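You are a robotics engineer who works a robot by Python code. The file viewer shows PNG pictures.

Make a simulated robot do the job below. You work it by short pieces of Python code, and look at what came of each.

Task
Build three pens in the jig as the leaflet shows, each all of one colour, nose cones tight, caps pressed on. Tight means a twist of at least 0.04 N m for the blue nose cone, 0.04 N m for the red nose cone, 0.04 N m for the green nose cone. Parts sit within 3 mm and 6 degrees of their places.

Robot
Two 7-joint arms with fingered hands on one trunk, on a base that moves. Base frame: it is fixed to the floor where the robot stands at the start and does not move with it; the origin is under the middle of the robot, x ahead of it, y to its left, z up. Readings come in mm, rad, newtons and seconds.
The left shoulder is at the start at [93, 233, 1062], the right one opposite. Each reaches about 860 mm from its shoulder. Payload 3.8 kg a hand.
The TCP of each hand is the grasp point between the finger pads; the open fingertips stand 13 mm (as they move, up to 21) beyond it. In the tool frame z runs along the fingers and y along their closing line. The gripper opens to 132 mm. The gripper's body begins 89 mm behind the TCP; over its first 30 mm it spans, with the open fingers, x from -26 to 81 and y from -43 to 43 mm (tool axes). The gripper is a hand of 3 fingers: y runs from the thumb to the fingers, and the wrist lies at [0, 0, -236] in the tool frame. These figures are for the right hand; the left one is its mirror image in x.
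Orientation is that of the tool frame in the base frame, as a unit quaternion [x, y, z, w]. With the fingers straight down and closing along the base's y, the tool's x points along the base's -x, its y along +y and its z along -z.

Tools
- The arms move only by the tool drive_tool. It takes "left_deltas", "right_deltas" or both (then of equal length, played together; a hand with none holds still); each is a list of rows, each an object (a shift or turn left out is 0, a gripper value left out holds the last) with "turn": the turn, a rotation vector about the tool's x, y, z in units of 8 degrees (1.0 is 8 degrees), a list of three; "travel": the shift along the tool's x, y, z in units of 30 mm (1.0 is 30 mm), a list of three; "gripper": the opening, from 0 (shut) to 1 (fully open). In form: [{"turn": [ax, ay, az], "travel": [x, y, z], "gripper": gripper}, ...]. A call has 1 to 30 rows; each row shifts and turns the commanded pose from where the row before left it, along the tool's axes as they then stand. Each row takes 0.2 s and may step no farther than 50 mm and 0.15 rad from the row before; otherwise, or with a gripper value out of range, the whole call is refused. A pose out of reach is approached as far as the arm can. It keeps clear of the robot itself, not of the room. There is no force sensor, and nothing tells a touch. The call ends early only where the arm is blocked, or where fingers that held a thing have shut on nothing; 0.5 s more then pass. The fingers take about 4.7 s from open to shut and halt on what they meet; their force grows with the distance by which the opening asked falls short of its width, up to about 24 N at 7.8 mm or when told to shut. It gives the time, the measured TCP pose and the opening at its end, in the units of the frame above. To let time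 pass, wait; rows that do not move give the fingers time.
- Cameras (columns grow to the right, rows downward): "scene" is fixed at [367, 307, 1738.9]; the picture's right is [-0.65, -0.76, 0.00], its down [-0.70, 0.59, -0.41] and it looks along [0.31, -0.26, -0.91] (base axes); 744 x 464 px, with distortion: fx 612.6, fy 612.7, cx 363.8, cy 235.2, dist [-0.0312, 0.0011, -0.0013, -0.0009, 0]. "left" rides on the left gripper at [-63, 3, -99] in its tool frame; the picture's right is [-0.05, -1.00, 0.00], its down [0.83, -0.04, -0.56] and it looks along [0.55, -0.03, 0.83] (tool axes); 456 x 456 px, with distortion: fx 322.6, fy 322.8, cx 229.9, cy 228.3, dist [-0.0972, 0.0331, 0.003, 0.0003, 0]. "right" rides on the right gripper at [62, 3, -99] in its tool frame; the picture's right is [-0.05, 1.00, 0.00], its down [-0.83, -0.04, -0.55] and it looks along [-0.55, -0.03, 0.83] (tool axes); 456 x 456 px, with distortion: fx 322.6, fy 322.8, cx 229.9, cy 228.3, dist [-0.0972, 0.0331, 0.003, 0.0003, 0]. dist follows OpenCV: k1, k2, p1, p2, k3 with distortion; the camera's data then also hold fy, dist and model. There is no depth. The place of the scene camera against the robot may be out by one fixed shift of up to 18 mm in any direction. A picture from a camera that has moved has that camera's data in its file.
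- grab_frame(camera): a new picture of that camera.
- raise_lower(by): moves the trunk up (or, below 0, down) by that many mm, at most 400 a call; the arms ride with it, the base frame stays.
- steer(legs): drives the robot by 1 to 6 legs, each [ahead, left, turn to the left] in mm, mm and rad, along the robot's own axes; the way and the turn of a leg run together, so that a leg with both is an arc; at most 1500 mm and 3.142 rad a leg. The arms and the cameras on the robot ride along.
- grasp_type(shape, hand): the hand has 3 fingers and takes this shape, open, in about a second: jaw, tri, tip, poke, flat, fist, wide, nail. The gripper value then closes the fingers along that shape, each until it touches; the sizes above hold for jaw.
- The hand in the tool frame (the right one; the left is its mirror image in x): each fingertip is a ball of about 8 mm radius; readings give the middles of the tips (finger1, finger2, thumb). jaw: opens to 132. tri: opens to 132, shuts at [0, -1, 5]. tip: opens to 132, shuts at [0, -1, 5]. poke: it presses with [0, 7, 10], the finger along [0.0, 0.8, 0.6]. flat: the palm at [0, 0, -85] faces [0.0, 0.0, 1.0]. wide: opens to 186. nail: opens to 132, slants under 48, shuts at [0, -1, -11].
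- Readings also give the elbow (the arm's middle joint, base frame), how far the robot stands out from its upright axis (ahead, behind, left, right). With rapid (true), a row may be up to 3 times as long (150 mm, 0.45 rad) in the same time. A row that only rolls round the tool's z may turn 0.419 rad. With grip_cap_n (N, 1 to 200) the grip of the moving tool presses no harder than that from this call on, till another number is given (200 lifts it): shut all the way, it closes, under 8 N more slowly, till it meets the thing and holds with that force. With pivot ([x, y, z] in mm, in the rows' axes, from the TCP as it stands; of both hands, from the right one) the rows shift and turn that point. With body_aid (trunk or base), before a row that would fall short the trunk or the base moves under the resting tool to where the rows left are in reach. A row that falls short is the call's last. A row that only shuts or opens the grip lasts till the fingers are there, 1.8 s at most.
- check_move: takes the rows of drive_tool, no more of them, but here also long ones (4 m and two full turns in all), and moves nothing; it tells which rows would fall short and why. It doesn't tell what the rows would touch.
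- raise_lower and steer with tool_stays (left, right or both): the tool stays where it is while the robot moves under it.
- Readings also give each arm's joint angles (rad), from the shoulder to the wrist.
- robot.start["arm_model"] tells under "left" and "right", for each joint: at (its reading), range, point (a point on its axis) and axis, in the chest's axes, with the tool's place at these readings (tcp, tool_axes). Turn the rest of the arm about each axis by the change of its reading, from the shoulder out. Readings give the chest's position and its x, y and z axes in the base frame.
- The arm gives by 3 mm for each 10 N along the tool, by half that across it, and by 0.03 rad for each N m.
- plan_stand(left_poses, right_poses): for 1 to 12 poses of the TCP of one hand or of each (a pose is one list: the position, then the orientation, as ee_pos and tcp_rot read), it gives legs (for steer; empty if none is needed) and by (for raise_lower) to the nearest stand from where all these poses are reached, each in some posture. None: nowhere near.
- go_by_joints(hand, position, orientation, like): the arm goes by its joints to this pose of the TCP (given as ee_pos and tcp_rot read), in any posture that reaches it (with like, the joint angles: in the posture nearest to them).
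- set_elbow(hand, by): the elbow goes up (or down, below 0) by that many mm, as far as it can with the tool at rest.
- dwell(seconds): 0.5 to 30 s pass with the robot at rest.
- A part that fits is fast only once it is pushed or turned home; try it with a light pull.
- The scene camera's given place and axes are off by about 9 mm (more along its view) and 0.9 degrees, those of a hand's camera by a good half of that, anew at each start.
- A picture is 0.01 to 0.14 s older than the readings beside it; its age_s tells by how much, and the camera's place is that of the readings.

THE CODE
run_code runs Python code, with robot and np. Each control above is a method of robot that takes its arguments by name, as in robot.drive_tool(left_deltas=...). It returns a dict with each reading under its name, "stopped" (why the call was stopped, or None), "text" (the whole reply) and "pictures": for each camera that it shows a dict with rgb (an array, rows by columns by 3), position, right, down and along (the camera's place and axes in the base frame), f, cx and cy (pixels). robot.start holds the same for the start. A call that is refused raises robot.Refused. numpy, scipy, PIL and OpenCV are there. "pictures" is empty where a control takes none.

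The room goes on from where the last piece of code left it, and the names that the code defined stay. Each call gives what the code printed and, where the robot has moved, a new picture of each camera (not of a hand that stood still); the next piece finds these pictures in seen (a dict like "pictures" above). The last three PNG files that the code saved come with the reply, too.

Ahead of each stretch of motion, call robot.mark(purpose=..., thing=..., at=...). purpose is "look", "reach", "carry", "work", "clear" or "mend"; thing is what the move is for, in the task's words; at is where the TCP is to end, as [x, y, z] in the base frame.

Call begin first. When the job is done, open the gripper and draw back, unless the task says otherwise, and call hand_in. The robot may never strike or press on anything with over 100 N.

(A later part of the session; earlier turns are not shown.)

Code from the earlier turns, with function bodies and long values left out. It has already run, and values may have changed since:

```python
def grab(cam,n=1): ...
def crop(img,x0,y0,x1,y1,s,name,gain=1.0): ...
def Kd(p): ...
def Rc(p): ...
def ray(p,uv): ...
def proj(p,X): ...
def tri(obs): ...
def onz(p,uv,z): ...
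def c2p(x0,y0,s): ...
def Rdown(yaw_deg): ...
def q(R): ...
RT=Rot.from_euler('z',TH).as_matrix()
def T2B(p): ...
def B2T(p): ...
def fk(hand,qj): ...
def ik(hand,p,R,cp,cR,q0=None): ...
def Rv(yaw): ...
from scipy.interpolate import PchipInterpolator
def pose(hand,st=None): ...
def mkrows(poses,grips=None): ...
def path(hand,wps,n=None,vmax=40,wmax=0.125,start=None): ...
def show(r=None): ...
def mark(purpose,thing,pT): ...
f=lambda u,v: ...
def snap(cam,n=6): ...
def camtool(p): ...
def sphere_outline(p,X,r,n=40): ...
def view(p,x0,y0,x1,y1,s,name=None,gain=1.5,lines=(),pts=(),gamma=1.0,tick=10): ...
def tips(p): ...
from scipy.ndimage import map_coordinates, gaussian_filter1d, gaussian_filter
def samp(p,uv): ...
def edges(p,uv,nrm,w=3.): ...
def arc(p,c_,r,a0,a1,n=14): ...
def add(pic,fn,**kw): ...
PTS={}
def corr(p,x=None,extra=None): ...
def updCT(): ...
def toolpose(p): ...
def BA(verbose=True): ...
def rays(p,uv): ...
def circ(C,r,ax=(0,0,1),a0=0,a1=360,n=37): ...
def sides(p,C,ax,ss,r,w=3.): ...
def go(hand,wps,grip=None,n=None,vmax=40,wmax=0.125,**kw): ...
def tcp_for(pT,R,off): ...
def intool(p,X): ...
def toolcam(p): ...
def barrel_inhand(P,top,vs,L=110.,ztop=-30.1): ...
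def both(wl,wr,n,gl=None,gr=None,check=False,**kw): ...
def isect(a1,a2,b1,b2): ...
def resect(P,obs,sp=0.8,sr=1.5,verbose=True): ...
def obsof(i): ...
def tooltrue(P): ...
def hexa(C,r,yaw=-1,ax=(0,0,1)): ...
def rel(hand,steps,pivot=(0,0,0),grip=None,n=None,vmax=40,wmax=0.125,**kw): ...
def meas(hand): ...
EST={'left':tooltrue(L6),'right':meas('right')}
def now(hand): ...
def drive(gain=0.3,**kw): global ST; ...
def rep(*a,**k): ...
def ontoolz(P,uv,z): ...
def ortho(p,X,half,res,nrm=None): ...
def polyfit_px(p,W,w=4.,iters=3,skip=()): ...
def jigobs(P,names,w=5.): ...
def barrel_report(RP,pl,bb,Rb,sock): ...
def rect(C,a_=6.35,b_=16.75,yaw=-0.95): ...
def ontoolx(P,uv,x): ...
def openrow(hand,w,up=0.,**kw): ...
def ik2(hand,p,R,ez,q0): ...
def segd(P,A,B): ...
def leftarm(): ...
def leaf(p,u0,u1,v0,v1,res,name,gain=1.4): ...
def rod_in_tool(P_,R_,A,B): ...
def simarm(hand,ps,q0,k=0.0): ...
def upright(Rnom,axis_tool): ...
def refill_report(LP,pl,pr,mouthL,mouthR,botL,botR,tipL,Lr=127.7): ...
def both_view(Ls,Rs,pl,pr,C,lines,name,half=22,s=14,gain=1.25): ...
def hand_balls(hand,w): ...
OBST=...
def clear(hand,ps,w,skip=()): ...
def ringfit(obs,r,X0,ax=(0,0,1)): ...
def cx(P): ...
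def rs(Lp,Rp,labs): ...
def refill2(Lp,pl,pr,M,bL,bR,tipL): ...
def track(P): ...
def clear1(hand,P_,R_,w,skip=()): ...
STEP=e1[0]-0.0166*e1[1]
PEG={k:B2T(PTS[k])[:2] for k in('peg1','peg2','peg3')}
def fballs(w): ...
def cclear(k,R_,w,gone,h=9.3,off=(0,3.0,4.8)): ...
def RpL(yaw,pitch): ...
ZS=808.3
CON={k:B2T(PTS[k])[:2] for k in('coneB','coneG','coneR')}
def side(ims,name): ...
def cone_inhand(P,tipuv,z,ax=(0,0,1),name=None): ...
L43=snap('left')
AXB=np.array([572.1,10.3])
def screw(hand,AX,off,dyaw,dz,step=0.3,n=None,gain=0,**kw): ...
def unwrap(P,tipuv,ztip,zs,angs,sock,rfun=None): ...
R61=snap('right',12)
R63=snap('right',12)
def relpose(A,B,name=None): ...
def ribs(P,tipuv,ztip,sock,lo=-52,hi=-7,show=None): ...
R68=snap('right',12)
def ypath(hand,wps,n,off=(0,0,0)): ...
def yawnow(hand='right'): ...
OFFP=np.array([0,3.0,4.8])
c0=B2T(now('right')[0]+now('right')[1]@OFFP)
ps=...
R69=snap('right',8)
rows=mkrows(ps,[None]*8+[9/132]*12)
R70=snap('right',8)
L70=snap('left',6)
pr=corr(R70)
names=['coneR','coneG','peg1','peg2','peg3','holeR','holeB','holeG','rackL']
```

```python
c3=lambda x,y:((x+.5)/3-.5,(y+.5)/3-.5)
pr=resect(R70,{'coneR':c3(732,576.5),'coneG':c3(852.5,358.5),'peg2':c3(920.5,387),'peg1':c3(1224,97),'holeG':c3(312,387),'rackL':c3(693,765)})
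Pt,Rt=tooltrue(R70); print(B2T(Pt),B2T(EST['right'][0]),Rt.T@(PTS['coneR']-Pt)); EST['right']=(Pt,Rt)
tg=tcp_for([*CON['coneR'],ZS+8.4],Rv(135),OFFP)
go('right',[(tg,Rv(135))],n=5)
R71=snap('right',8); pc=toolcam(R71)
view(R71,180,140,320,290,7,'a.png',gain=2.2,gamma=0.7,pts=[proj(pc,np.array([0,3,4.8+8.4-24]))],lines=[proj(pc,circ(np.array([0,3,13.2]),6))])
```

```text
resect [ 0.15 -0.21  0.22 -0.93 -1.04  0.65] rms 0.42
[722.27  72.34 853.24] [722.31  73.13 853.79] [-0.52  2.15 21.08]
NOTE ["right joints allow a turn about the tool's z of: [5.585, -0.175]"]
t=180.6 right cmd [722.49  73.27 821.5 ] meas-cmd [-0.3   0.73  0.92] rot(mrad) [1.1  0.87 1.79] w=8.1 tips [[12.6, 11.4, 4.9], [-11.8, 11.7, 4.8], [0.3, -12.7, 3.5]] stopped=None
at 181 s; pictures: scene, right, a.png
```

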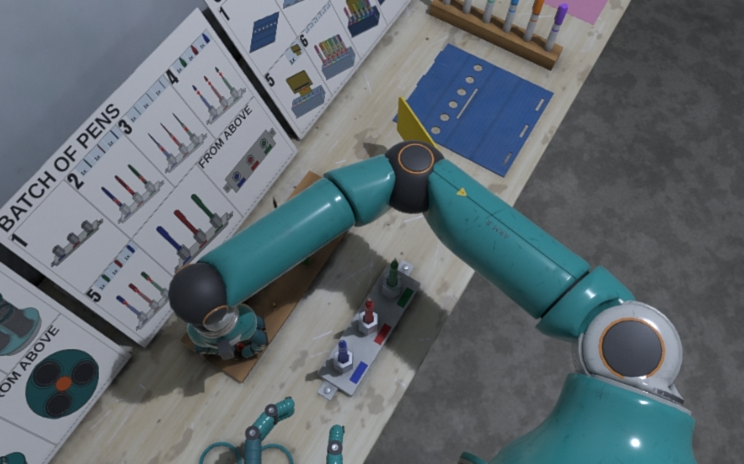

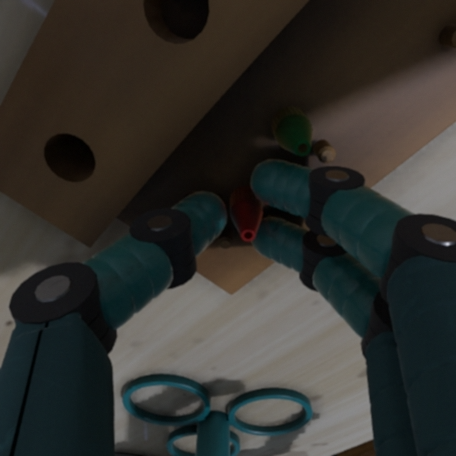

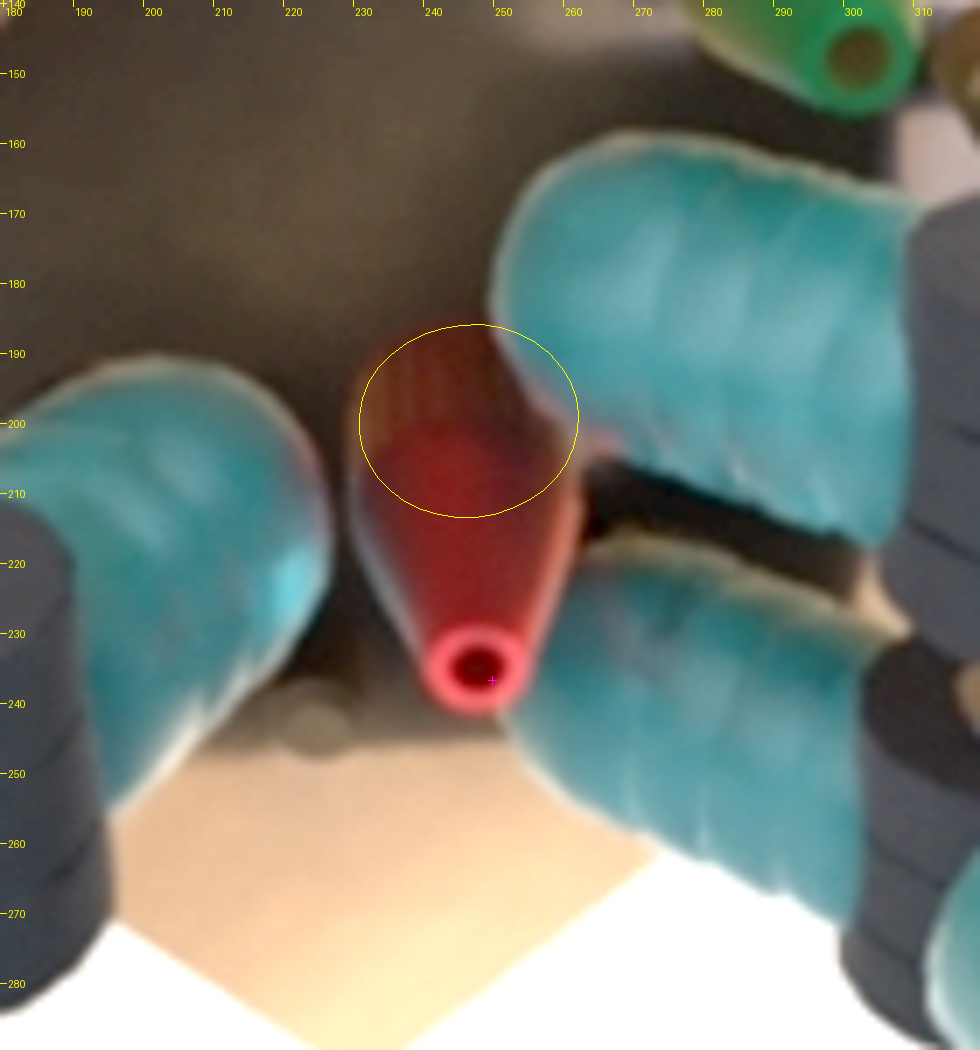

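```python
drive(right_deltas=[{'gripper':0.0}],grip_cap_n=4,gain=0)
R72=snap('right',8)
mark('carry','red nose cone',tcp_for([570.6,-60.1,957],Rv(165),OFFP))
rel('right',[((0,0,16),None)],n=3)
R73=snap('right',8)
side([view(x,200,160,300,270,7,gain=2.2,gamma=0.7) for x in (R72,R73)],'a.png')
```

```text
NOTE ["right joints allow a turn about the tool's z of: [5.585, -0.175]"]
t=181.7 right cmd [722.4   73.48 821.78] meas-cmd [-0.13  0.36  0.43] rot(mrad) [0.55 0.49 1.25] w=0.5 tips [[12.5, 6.3, 4.6], [-11.7, 7.9, 4.9], [0.4, -7.8, 3.6]] stopped=None
NOTE ["right joints allow a turn about the tool's z of: [5.76, -0.175]"]
t=182.6 right cmd [722.4   73.48 837.78] meas-cmd [0.73 1.01 0.93] rot(mrad) [0.12 2.12 1.93] w=0.2 tips [[12.5, 6.3, 4.6], [-11.7, 7.9, 4.9], [0.4, -7.8, 3.6]] stopped=None
at 183 s; pictures: scene, right, a.png
```

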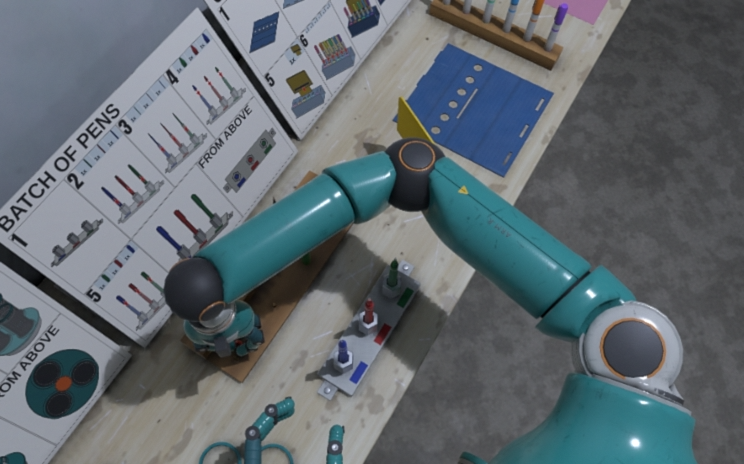

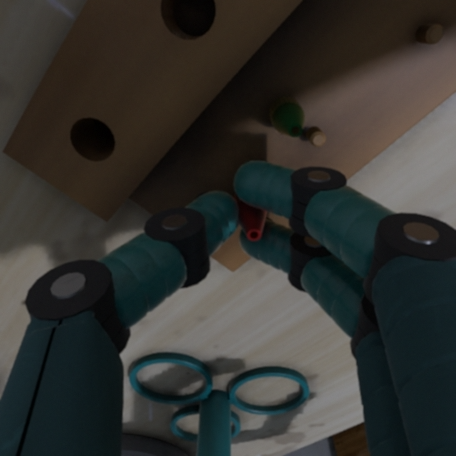

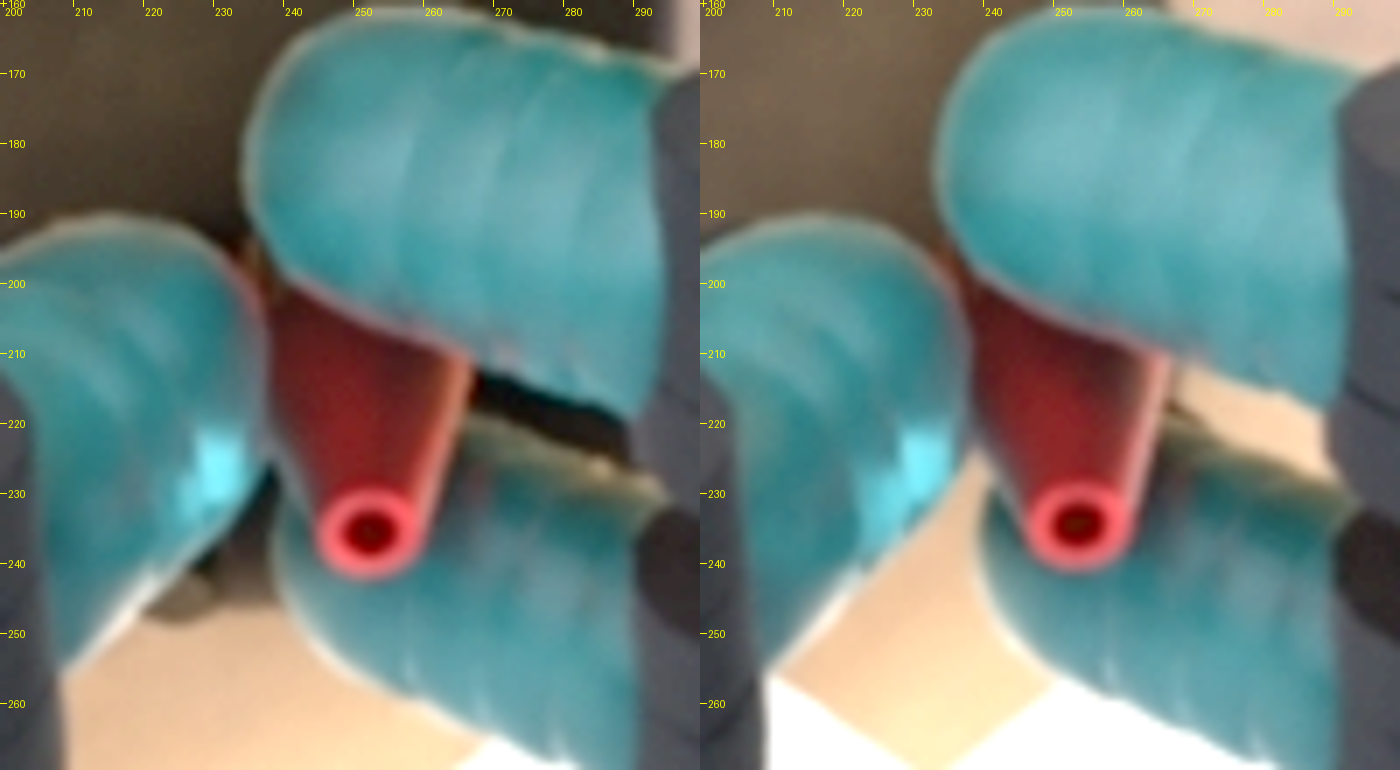

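```python
pA=corr(R46,None,R46['extra']); L70['extra']=L43['extra']; pl=corr(L70,None,L70['extra'])
pB=resect(R63,jigobs(R63,['labB','sockB'])|{})
pC=resect(R61,jigobs(R61,['labB','labR','sockR']))
ims=[]
for nm,A in (('R',(570.6,-60.1)),('G',(569.5,-129.9))):
    for P,p_ in ((R46,pA),(R61,pC),(R63,pB),(L70,pl)):
        u=proj(p_,T2B([*A,930]))
        if not(5<u[0]<451 and 5<u[1]<451): continue
        ims.append(view(P,u[0]-24,u[1]-30,u[0]+24,u[1]+30,7,gain=1.4,gamma=0.8,lines=[proj(p_,circ(T2B([*A,922.3]),4.25)),proj(p_,circ(T2B([*A,913.8]),5.7))],pts=[proj(p_,T2B([*A,942]))]))
side(ims[:4],'a.png'); side(ims[4:],'b.png')
T_,ax_,im=cone_inhand(R73,(253.6,234.5),-10.0); im.save('c.png')
```

```text
labB [-2.6  1.3] 0.18;  sockB [-1.89  0.25] 0.25;
resect [ 0.8   0.59 -0.28  1.64 -0.89 -0.49] rms 0.5
  labB [-1.46 -0.28] 0.19;  labR [-2.38 -0.67] 0.21;  sockR [-3.24  0.82] 0.21;
resect [-0.39  0.87 -1.86  0.91 -0.24 -0.43] rms 0.3
tip [  0.24   4.22 -10.  ] axis [-0.0, -0.006, 1.0] 
 dia [ 5.64  6.56  7.45  7.73  8.28  9.91  9.69 10.15] mid [ 0.02  0.08  0.2  -0.02 -0.07  0.22 -0.   -0.16]
at 183 s; pictures: a.png, b.png, c.png
```

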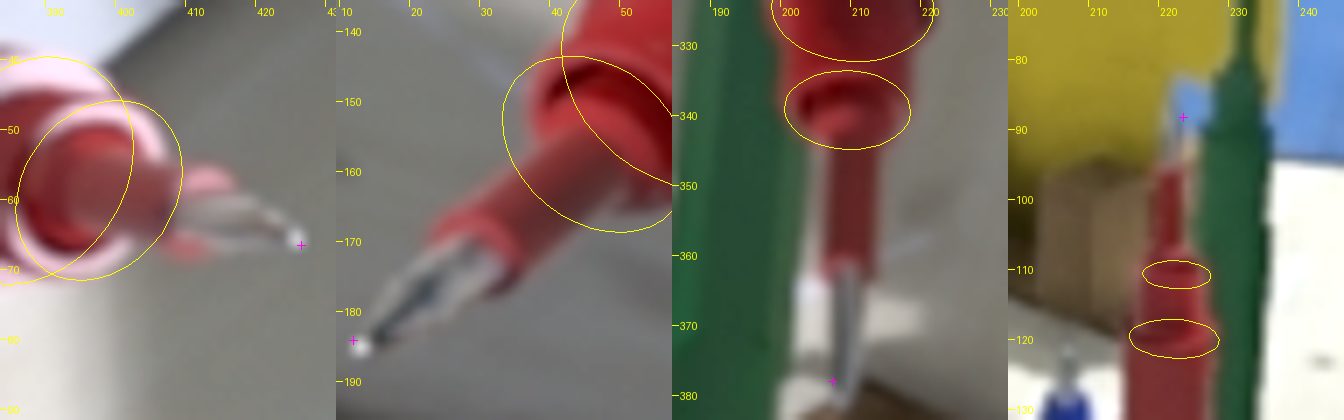

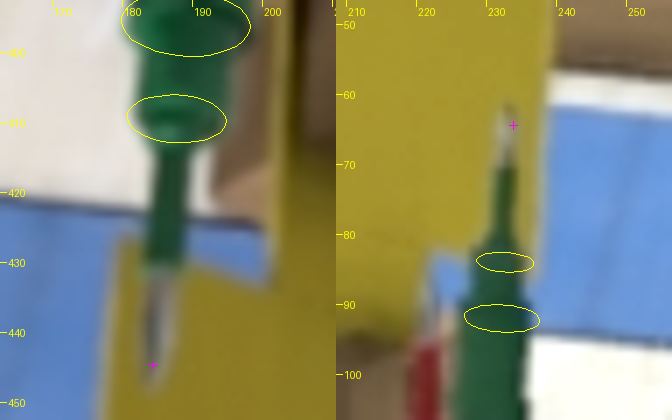

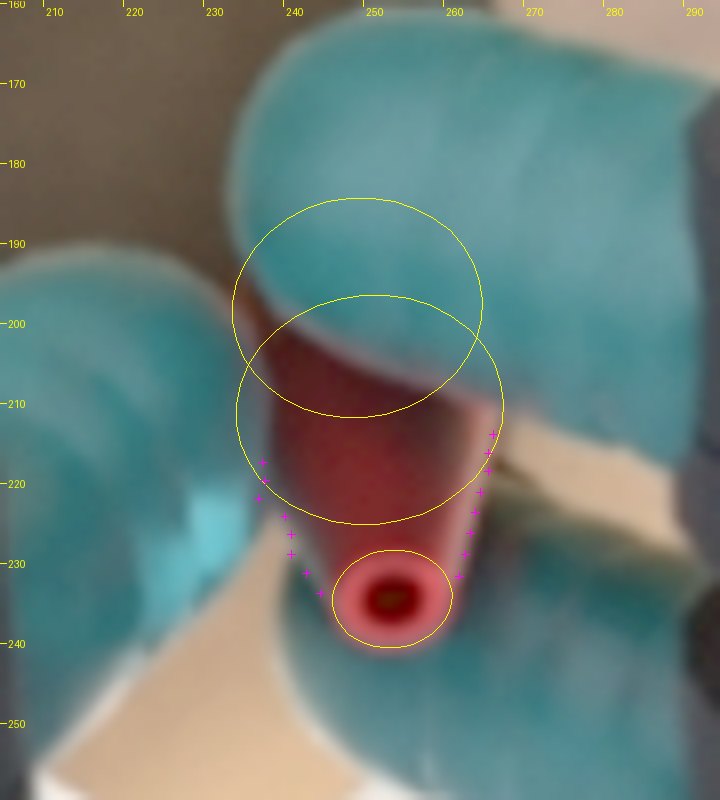

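```python
AXR=np.array([571.2,-60.0]); cbt=np.array([0.2,4.2,14.0])
c0=B2T(now('right')[0]+now('right')[1]@cbt)
ps=ypath('right',[(0,None,yawnow()),(0.2,[c0[0]-12,c0[1]-8,880],138),(0.68,[610,-27,955],160),(1,[*AXR,947],165)],14,cbt)
print(clear('right',ps,0,skip=('coneR',))); print(robot.check_move(right_deltas=mkrows(ps))['text'][:100])
drive(right_deltas=mkrows(ps))
R74=snap('right',8); L74=snap('left',8)
side([view(R74,190,100,310,260,6,gain=1.6,gamma=0.7),view(L74,190,40,255,130,10.6,gain=1.4,gamma=0.7)],'a.png')
```

```text
max step 30.8 max turn 0.065
{'K': 128, 'penR': 6, 'penG': 44, 'penB': 35, 'capR': 202, 'capB': 171, 'capG': 122, 'hub': 156, 'coneG': 8, 'peg1': 58, 'peg2': 19, 'peg3': 13, 'lefthand': 89}
every row is in reach
right fingertips at the last pose, as now bent (base frame): [[574.0, 115.0, 9
NOTE ["right joints allow a turn about the tool's z of: [6.109, 0.0]"]
t=185.9 right cmd [572.09 -55.89 961.  ] meas-cmd [ 0.86 -0.02  0.41] rot(mrad) [ 1.88 -0.48  0.46] w=0.2 tips [[12.5, 6.3, 4.6], [-11.7, 7.9, 4.9], [0.4, -7.8, 3.6]] stopped=None
at 186 s; pictures: scene, right, a.png
```

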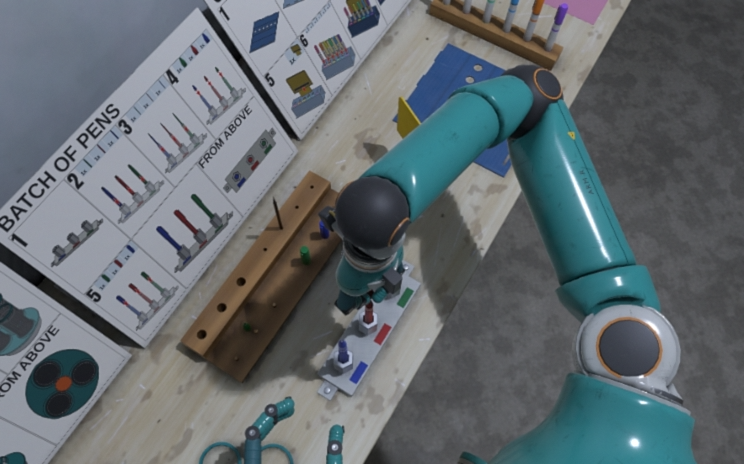

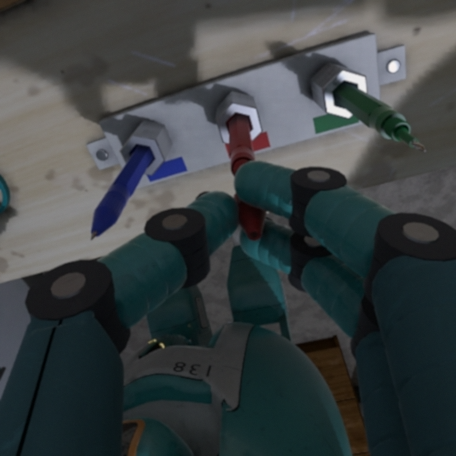

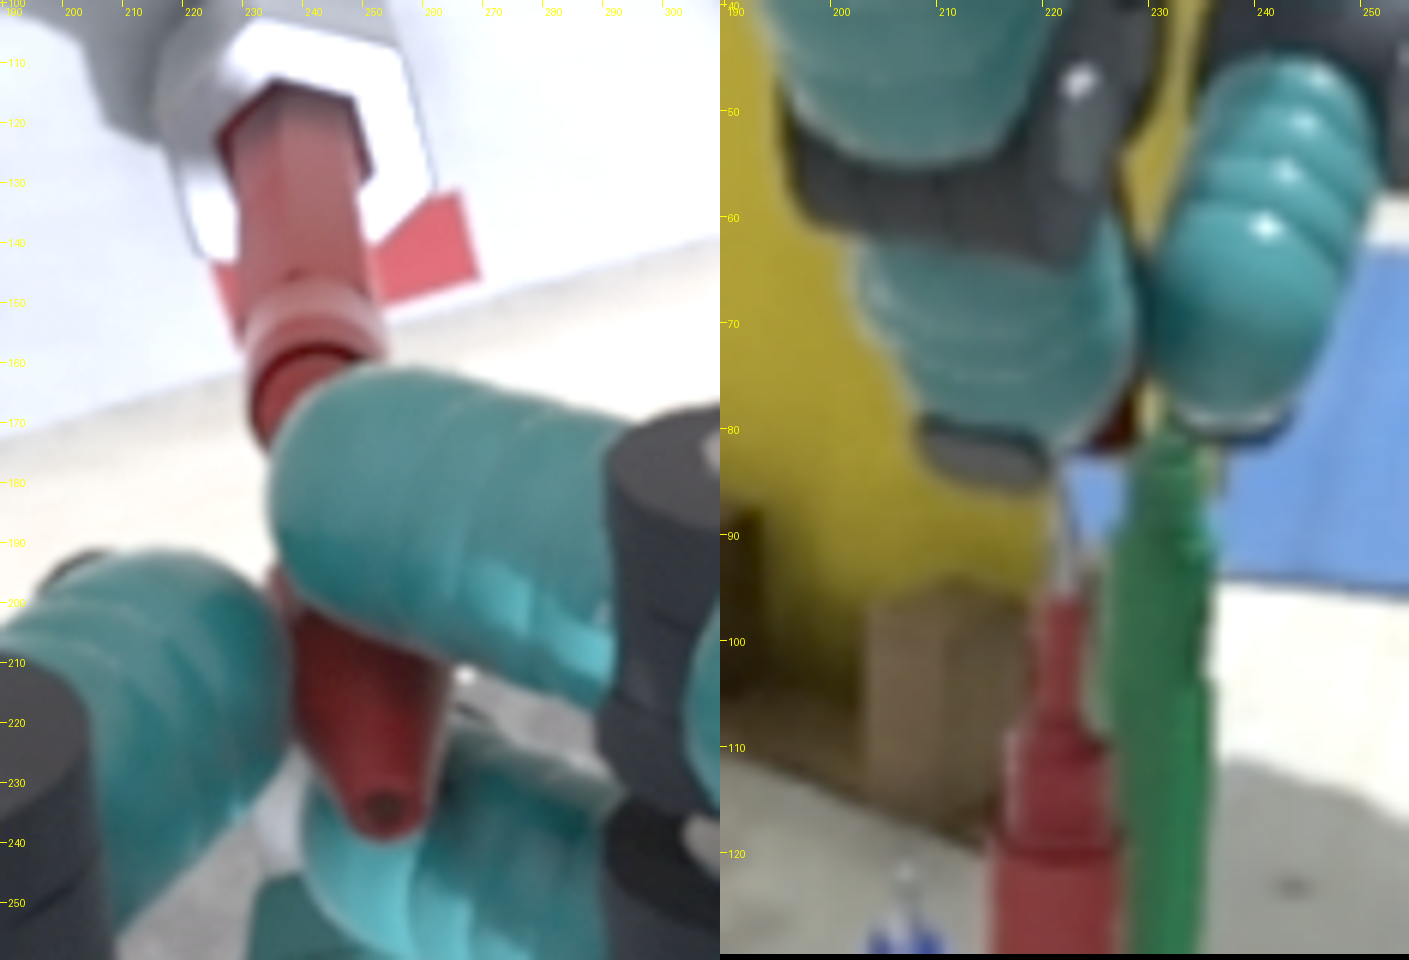

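```python
pr=resect(R74,jigobs(R74,['labG','labB','sockR','sockG','sockB'])); Pt,Rt=tooltrue(R74); print(B2T(Pt),B2T(EST['right'][0]),'cone base',B2T(Pt+Rt@cbt))
cw=B2T(Pt+Rt@cbt)
im1=view(R74,215,135,275,205,12,gain=1.6,gamma=0.7,lines=[proj(pr,circ(T2B([*cw[:2],913.8]),5.7)),proj(pr,circ(T2B([*cw[:2],922.3]),4.25)),proj(pr,circ(T2B(cw),6))])
AXG=np.array([570.5,-130.]); u=proj(pr,T2B([*AXG,925]))
im2=view(R74,u[0]-40,u[1]-35,u[0]+30,u[1]+35,12,gain=1.6,gamma=0.7,lines=[proj(pr,circ(T2B([*AXG,913.8]),5.7)),proj(pr,circ(T2B([*AXG,922.3]),4.25))],pts=[proj(pr,T2B([*AXG,942]))])
side([im1,im2],'a.png')
```

```text
labG [-2.94  0.39] 0.12;  labB [-2.48  0.4 ] 0.09;  sockR [-3.89  0.37] 0.2;  sockG [-2.22  0.08] 0.75;  sockB [-3.89  0.5 ] 0.11;
resect [-0.11 -2.13 -1.07 -0.56 -0.12  0.46] rms 0.37
[572.68 -57.81 960.04] [572.35 -55.9  961.12] cone base [571.8  -61.88 946.02]
at 186 s; pictures: a.png
```

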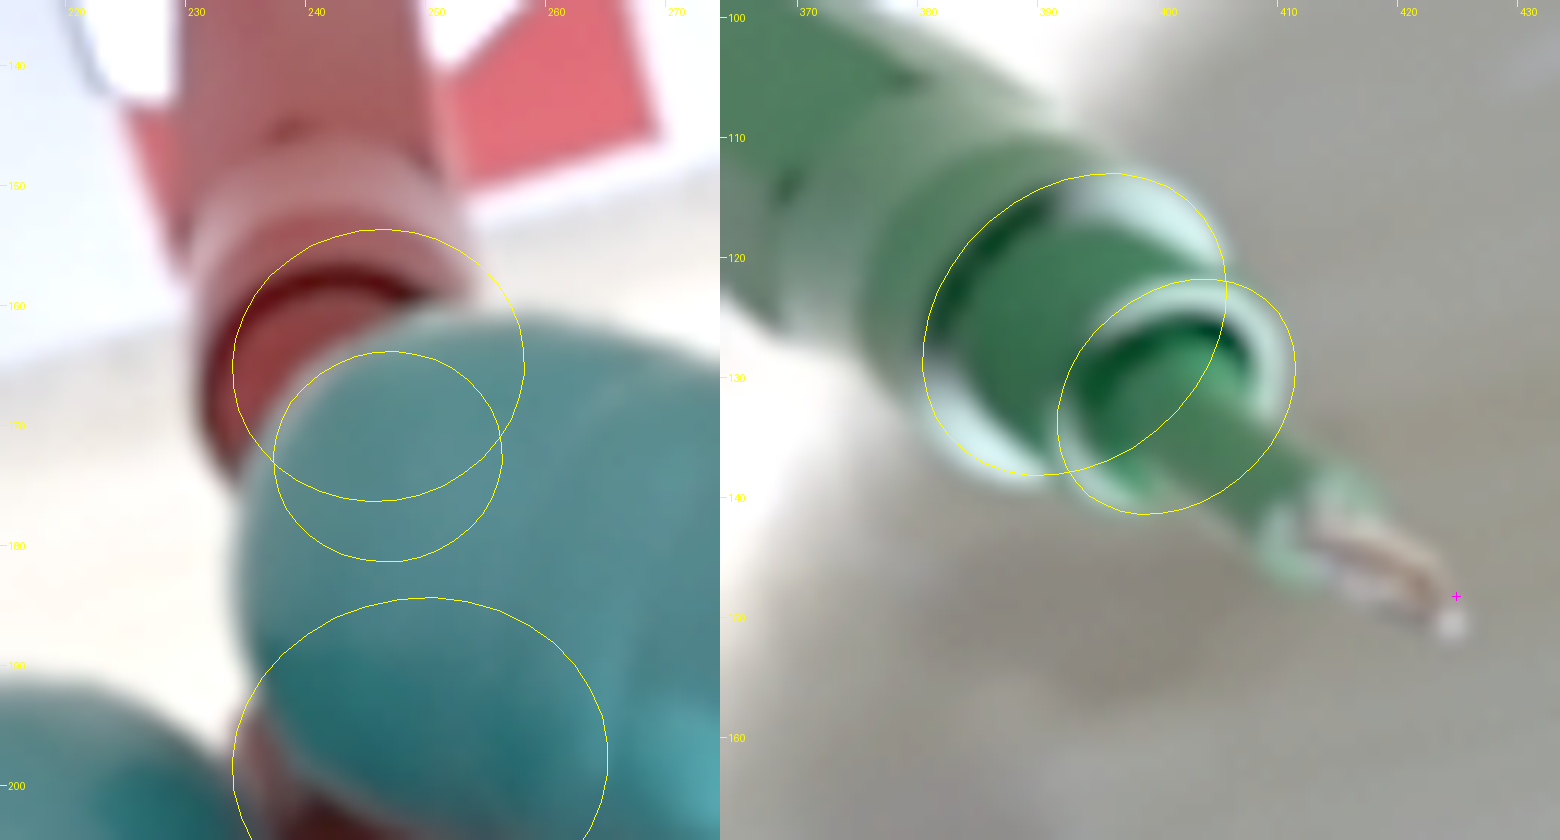

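```python
EST['right']=(Pt,Rt); AXR=np.array([571.2,-59.9])
mark('carry','red nose cone',tcp_for([*AXR,916.5],Rv(165),cbt))
go('right',[(tcp_for([*AXR,941],Rv(165),cbt),Rv(165)),(tcp_for([*AXR,924.5],Rv(165),cbt),None)],n=5)
R75=snap('right',8); L75=snap('left',8)
pr=resect(R75,jigobs(R75,['labG','labB','sockR','sockG','sockB'])); Pt,Rt=tooltrue(R75); print(B2T(Pt),B2T(EST['right'][0]),'cone base',B2T(Pt+Rt@cbt))
cw=B2T(Pt+Rt@cbt)
side([view(R75,190,100,310,260,6,gain=1.6,gamma=0.7,lines=[proj(pr,circ(T2B([*cw[:2],z]),6.5)) for z in (880,898)]),view(L75,190,55,255,145,10.6,gain=1.4,gamma=0.7)],'a.png')
```

```text
NOTE ["right joints allow a turn about the tool's z of: [6.109, 0.0]"]
t=187.1 right cmd [572.09 -55.79 938.5 ] meas-cmd [-0.31  1.17  0.58] rot(mrad) [ 1.22 -0.69 -0.76] w=0.2 tips [[12.5, 6.3, 4.6], [-11.7, 7.9, 4.9], [0.4, -7.8, 3.6]] stopped=None
  labG [-1.74  1.83] 0.11;  labB [-1.09  1.27] 0.11;  sockR [-2.24  1.88] 0.41;  sockG [-0.23  1.94] 0.45;  sockB [-2.3   1.61] 0.2;
resect [ 0.66 -1.05 -1.12  0.2  -0.33  1.66] rms 0.48
[571.85 -55.42 938.22] [572.   -55.44 938.67] cone base [570.98 -59.5  924.21]
at 187 s; pictures: scene, right, a.png
```

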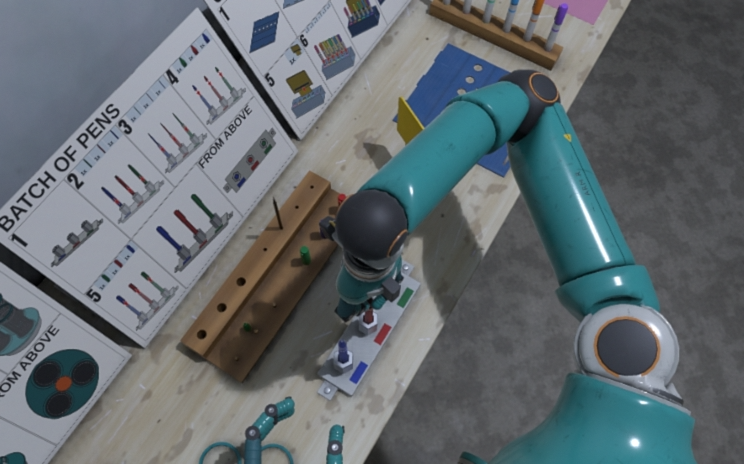

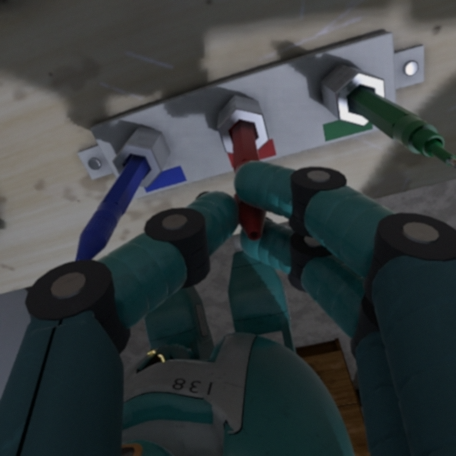

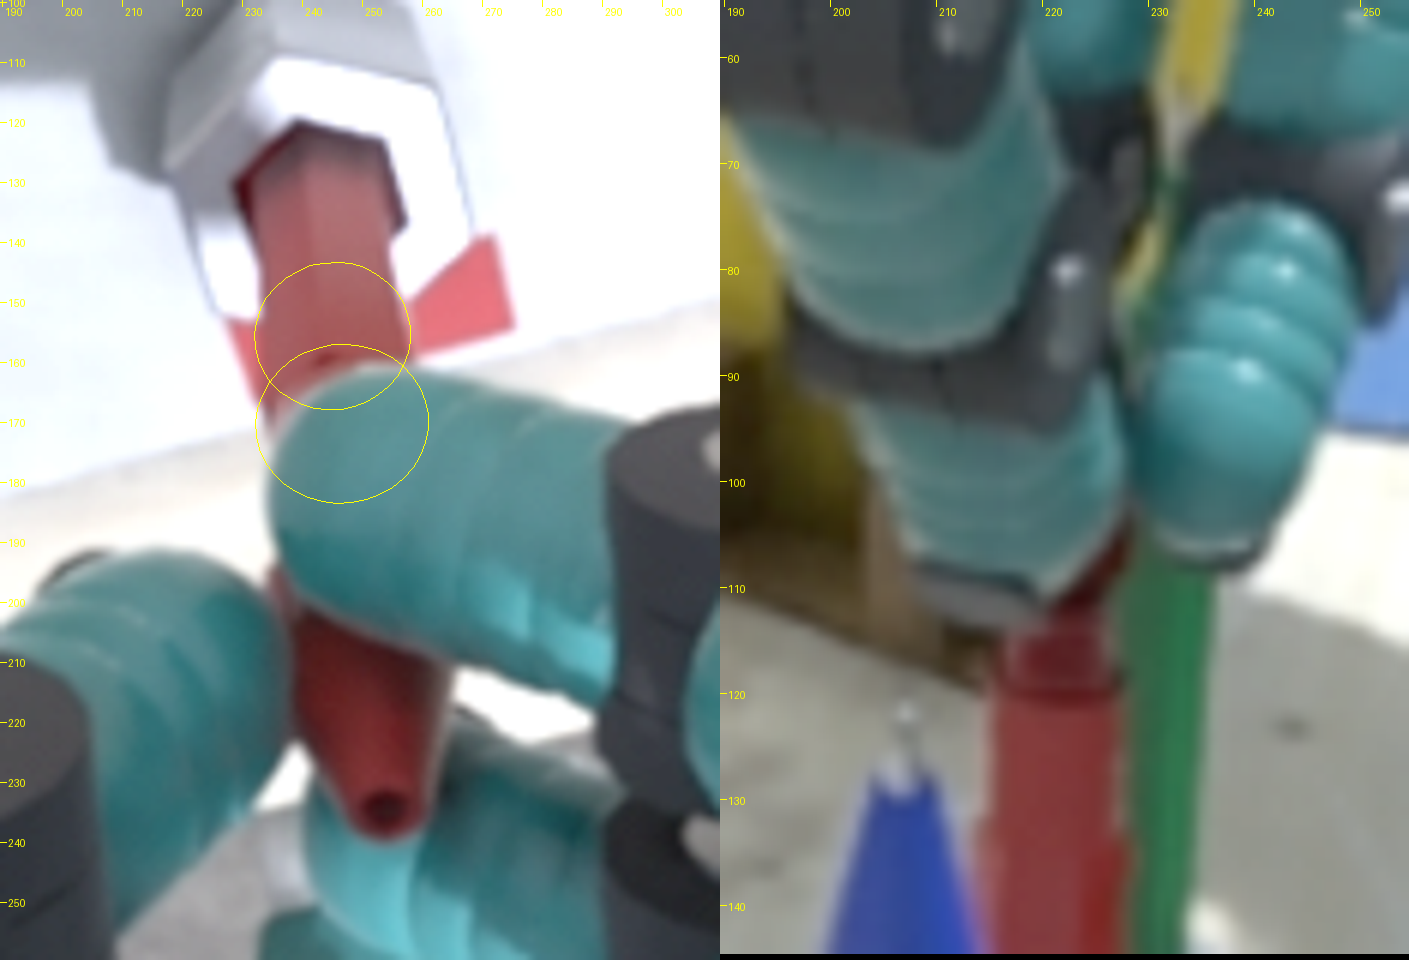

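```python
EST['right']=(Pt,Rt)
go('right',[(tcp_for([*AXR,915.8],Rv(165),cbt),Rv(165))],n=3,gain=0)
R76=snap('right',8); L76=snap('left',8)
side([view(R76,190,100,310,260,6,gain=1.6,gamma=0.7),view(L76,190,55,255,145,10.6,gain=1.4,gamma=0.7)],'a.png')
```

```text
NOTE ["right joints allow a turn about the tool's z of: [6.109, 0.0]"]
t=188.4 right cmd [572.09 -55.79 929.8 ] meas-cmd [-1.17  2.08  4.68] rot(mrad) [-6.29 -1.02 -0.12] w=0.2 tips [[12.4, 5.6, 5.2], [-12.0, 6.6, 4.4], [0.4, -7.8, 3.6]] stopped=None
at 188 s; pictures: scene, right, a.png
```

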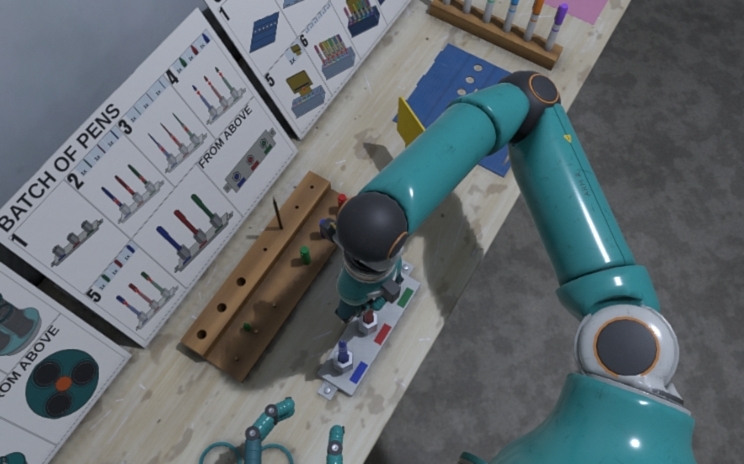

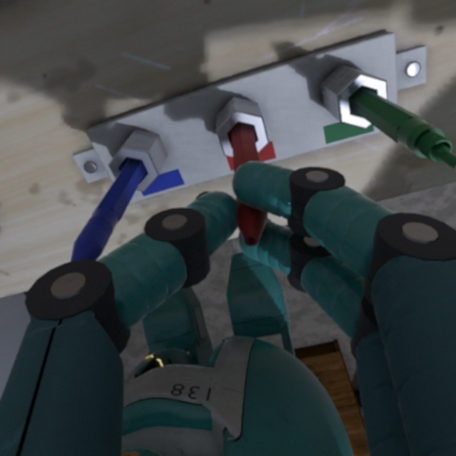

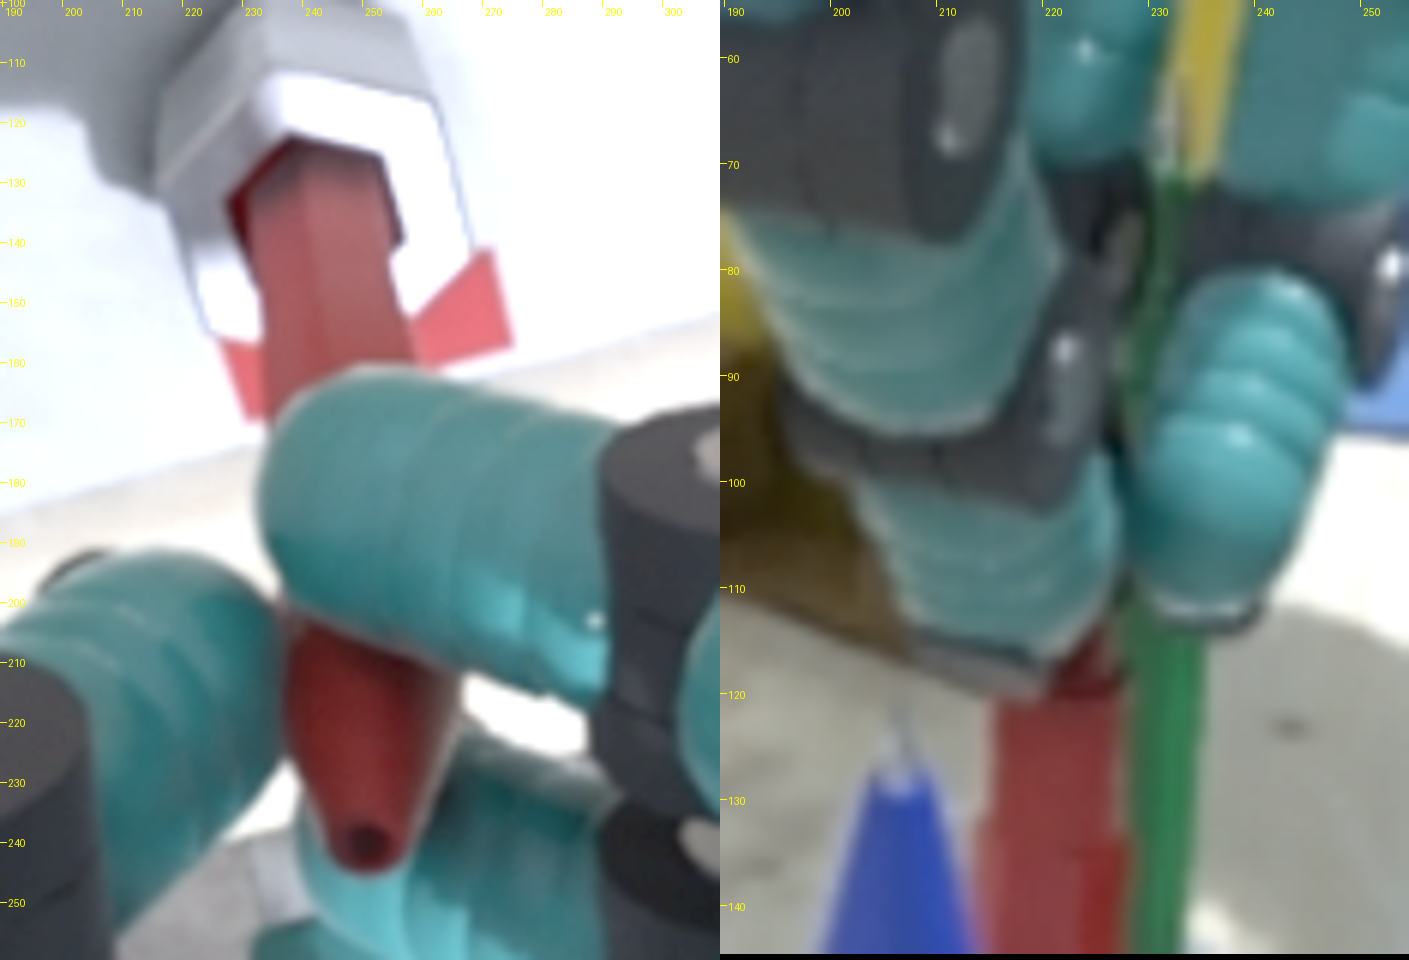

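```python
pr=resect(R76,jigobs(R76,['labG','labB','sockR','sockG','sockB'])); Pt,Rt=tooltrue(R76); print(B2T(Pt))
T_,ax_,im=cone_inhand(R76,(250.5,240.3),-12.6)
print('base in tool',T_+24*ax_, 'world',B2T(Pt+Rt@(T_+24*ax_)))
for P in (R74,R75,R76):
    p_=corr(P,None,P['extra']); o=sides(p_,T2B([*AXR,0]),(0,0,1),[858,864,870,876,882],6.3,2.5); print(((o[1]+o[2])/2).round(2),(o[2]-o[1]).round(1),B2T(o[4]))
for P in (L74,L75,L76):
    p_=corr(P,None,L43['extra']); o=sides(p_,T2B([*AXR,0]),(0,0,1),[902,905,908,911],5.7,2); print(o[1].round(2),o[2].round(2),B2T(o[4]))
side([im,view(L75,205,95,240,130,20,gain=1.8,gamma=0.6),view(L76,205,95,240,130,20,gain=1.8,gamma=0.6)],'a.png')
```

```text
labG [-2.23  2.41] 0.1;  labB [-1.81  1.91] 0.11;  sockR [-3.15  2.69] 0.35;  sockG [-0.72  3.15] 0.48;  sockB [-3.41  2.46] 0.19;
resect [ 1.05 -1.52 -1.65  0.22 -0.03  2.35] rms 0.55
[571.65 -55.25 932.82]
tip [ -0.1    3.07 -12.6 ] axis [0.001, 0.022, 1.0] 
 dia [ 5.29  7.1   7.63  7.83  8.58  8.99  9.39 10.1 ] mid [-0.41  0.07 -0.1  -0.39 -0.48  0.1  -0.12 -0.12]
base in tool [-0.07  3.59 11.39] world [570.69 -58.77 921.44]
[-0.   -0.27 -0.32 -0.37 -0.49] [14.1 12.5 12.5 12.4 12. ] [-0.22 -0.98  0.  ]
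[-0.11 -0.37 -0.36 -0.5  -0.46] [13.6 12.3 12.3 12.  12.2] [-0.18 -0.98  0.  ]
[-0.3  -0.03  0.08  0.    0.1 ] [13.2 12.2 12.2 12.2 12.3] [-0.17 -0.99  0.  ]
[-6.06 -5.88 -5.79 -5.79] [6.34 5.79 5.7  5.79] [0.99 0.12 0.  ]
[-6.06 -6.06 -5.97 -5.61] [6.43 5.7  5.61 5.79] [0.99 0.12 0.  ]
[-6.43 -6.24 -6.15 -5.79] [6.24 5.52 5.34 5.52] [0.99 0.12 0.  ]
at 188 s; pictures: none, as the robot has not moved
```

```python
mark('mend','red nose cone',tcp_for([*AXR,916.5],Rv(165),cbt))
rel('right',[((0.1,-0.5,6.0),None)],n=2,gain=0)
R77=snap('right',8); L77=snap('left',8)
pr=resect(R77,jigobs(R77,['labG','labB','sockR','sockG','sockB'])); Pt,Rt=tooltrue(R77); print(B2T(Pt))
for P in (R77,):
    p_=corr(P,None,P['extra']); o=sides(p_,T2B([*AXR,0]),(0,0,1),[858,864,870,876,882],6.3,2.5); print(((o[1]+o[2])/2).round(2),(o[2]-o[1]).round(1),B2T(o[4]))
for P in (L77,):
    p_=corr(P,None,L43['extra']); o=sides(p_,T2B([*AXR,0]),(0,0,1),[902,905,908,911],5.7,2); print(o[1].round(2),o[2].round(2),B2T(o[4]))
side([view(R77,215,140,285,255,8,gain=1.8,gamma=0.7),view(L77,200,85,245,131,20,gain=1.8,gamma=0.6)],'d.png')
```

```text
NOTE ["right joints allow a turn about the tool's z of: [6.109, 0.0]"]
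t=189.2 right cmd [572.19 -56.29 935.8 ] meas-cmd [-0.78  1.38  1.12] rot(mrad) [-8.48  0.29 -0.11] w=0.2 tips [[12.4, 5.6, 5.2], [-12.0, 6.6, 4.4], [0.4, -7.8, 3.6]] stopped=None
  labG [-1.65  1.55] 0.09;  labB [-1.1   1.24] 0.09;  sockR [-2.32  1.72] 0.4;  sockG [-0.33  2.57] 0.32;  sockB [-2.39  1.67] 0.2;
resect [ 0.78 -1.05 -1.12  0.23  0.21  1.92] rms 0.5
[571.46 -56.45 935.93]
[-0.27 -0.32 -0.36 -0.62 -0.53] [13.4 12.4 12.4 12.2 12.1] [-0.18 -0.98  0.  ]
[-5.88 -6.06 -6.06 -5.79] [5.97 5.79 5.79 5.88] [0.99 0.12 0.  ]
at 189 s; pictures: scene, right, d.png
```

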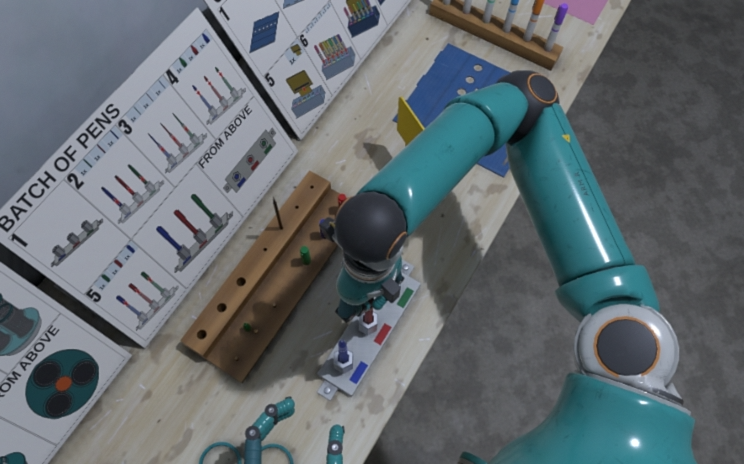

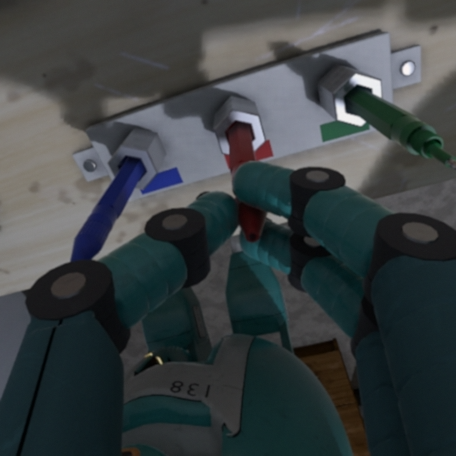

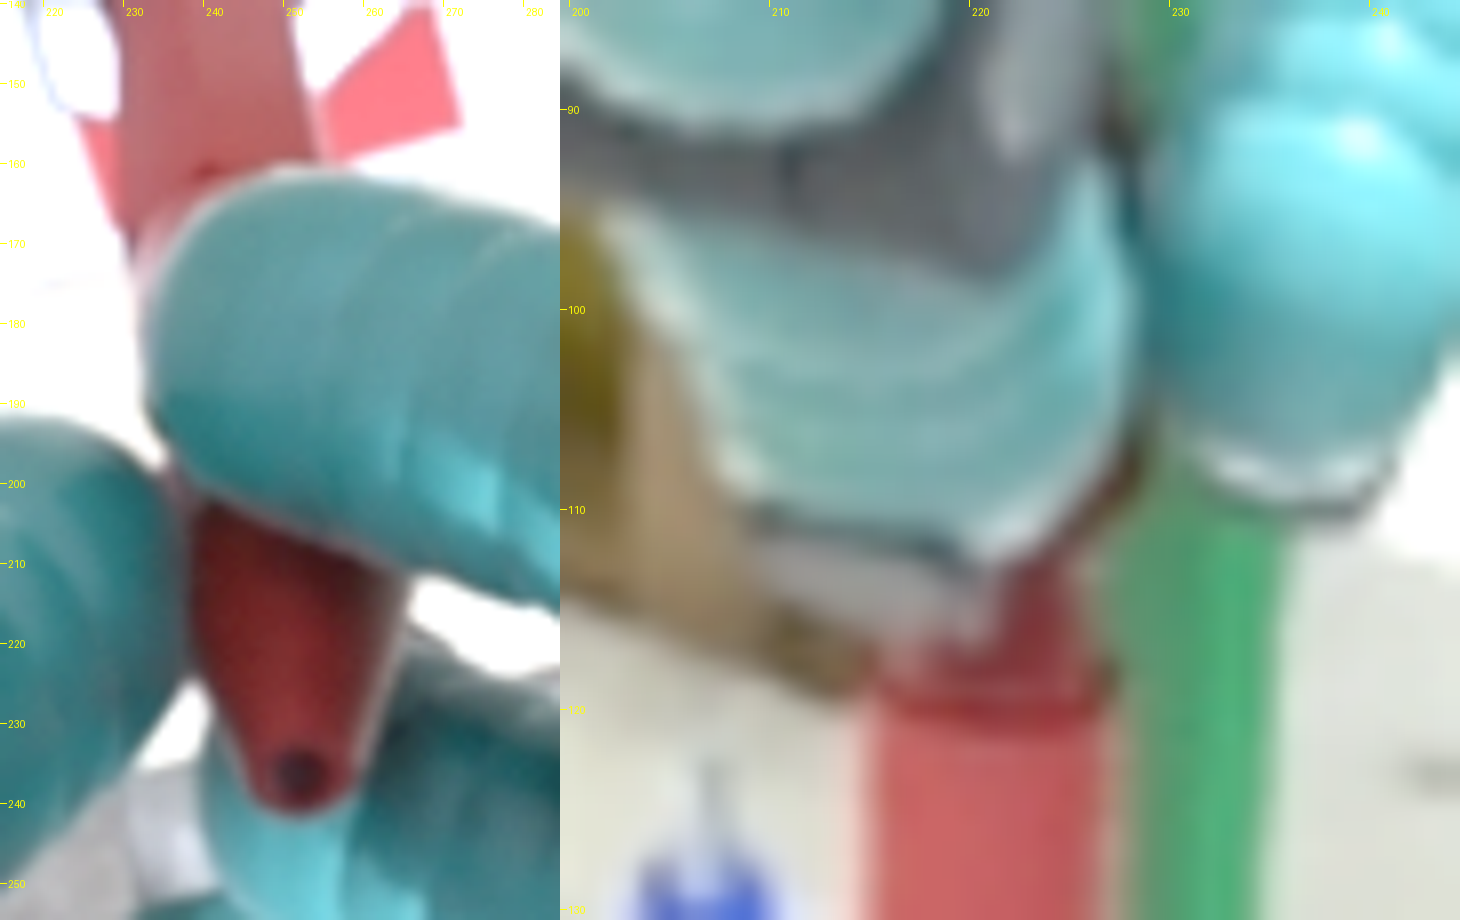

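```python
def edge_x(P,y,x0,x1,ch=None):
    xs=np.arange(x0,x1,0.05); v=samp(P,np.c_[xs,np.full(len(xs),y)][None])[0]; g=np.linalg.norm(gaussian_filter1d(v,10,axis=0,order=1),axis=1) if ch is None else np.abs(gaussian_filter1d(v@np.array(ch,float),10,order=1))
    return round(float(xs[g[5:-5].argmax()+5]),2)
for nm,P in (('71',R71),('74',R74),('75',R75),('76',R76),('77',R77)):
    print(nm,'cone right',[edge_x(P,y,259,270) for y in (212,213,214,215,216,217)],'barrel',[(edge_x(P,y,226,237),edge_x(P,y,248,260)) for y in (144,148,150)])
for nm,P in (('74',L74),('75',L75),('76',L76),('77',L77)):
    print(nm,[edge_x(P,y,223,232,(1,-1,0)) for y in (104,105,106,107,108,109,110,111,112,113,114,116,122,124,126)])
pc=toolcam(R77)
for y in (3.6,4.2,4.8): print(y,[proj(pc,np.array([0.2,y,z])).round(1).tolist() for z in (-11,3.6,13,60,70,92)])
```

```text
71 cone right [262.75, 262.55, 262.35, 262.25, 261.95, 261.65] barrel [(228.35, 255.35), (233.55, 257.35), (235.5, 251.55)]
74 cone right [265.55, 265.6, 265.3, 264.9, 264.25, 267.85] barrel [(228.65, 250.5), (226.75, 251.1), (226.95, 257.55)]
75 cone right [265.6, 265.6, 265.35, 265.15, 265.15, 267.6] barrel [(232.25, 255.35), (232.4, 255.95), (232.5, 256.05)]
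76 cone right [266.9, 266.9, 266.9, 266.85, 266.85, 267.0] barrel [(230.3, 255.1), (231.95, 256.1), (232.45, 256.45)]
77 cone right [266.35, 266.45, 266.4, 266.0, 265.9, 266.4] barrel [(228.15, 251.95), (228.9, 252.75), (228.9, 252.75)]
74 [224.0, 224.05, 224.0, 224.15, 224.5, 225.9, 226.35, 226.7, 226.55, 226.65, 226.65, 226.95, 227.7, 227.7, 227.6]
75 [226.25, 225.75, 228.7, 228.5, 228.2, 227.65, 227.25, 226.75, 226.55, 226.55, 226.7, 226.75, 227.75, 227.7, 227.75]
76 [226.6, 226.55, 226.65, 226.55, 226.7, 229.45, 225.35, 224.7, 224.35, 227.15, 226.8, 227.2, 227.9, 227.75, 227.75]
77 [227.4, 227.35, 226.7, 226.05, 229.0, 228.6, 228.25, 227.85, 227.0, 226.5, 226.4, 226.6, 227.6, 227.5, 227.55]
3.6 [[251.9, 236.5], [249.4, 212.6], [248.1, 199.8], [243.4, 154.5], [242.7, 147.6], [241.4, 134.7]]
4.2 [[253.8, 236.4], [251.1, 212.6], [249.7, 199.7], [244.6, 154.4], [243.8, 147.6], [242.4, 134.6]]
4.8 [[255.6, 236.3], [252.8, 212.5], [251.3, 199.6], [245.8, 154.4], [245.0, 147.5], [243.4, 134.6]]
at 189 s; pictures: none, as the robot has not moved
```

```python
P0,R0_=now('right')
rows=[{'travel':[float(x) for x in R0_.T@T2B(d)/30]} for d in ((0.35,0.85,0),(0,0,-1.5),(0,0,-2.0))]
drive(right_deltas=rows,gain=0)
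R78=snap('right',8); L78=snap('left',8)
for nm,P in (('78',R78),):
    print(nm,'cone right',[edge_x(P,y,259,270) for y in (212,213,214,215,216,217)],'barrel',[(edge_x(P,y,226,237),edge_x(P,y,248,260)) for y in (144,148,150)])
side([view(R78,215,140,285,255,8,gain=1.8,gamma=0.7),view(L78,200,85,245,131,20,gain=1.8,gamma=0.6)],'d.png')
```

```text
NOTE ["right joints allow a turn about the tool's z of: [6.109, 0.0]"]
t=190.1 right cmd [572.54 -55.44 932.3 ] meas-cmd [0.08 0.67 1.05] rot(mrad) [-7.71  1.59 -0.33] w=0.2 tips [[12.4, 5.6, 5.2], [-12.0, 6.6, 4.4], [0.4, -7.8, 3.6]] stopped=None
78 cone right [267.1, 267.0, 266.6, 266.2, 266.1, 266.4] barrel [(228.95, 253.7), (230.35, 254.15), (230.8, 254.6)]
at 190 s; pictures: scene, right, d.png
```

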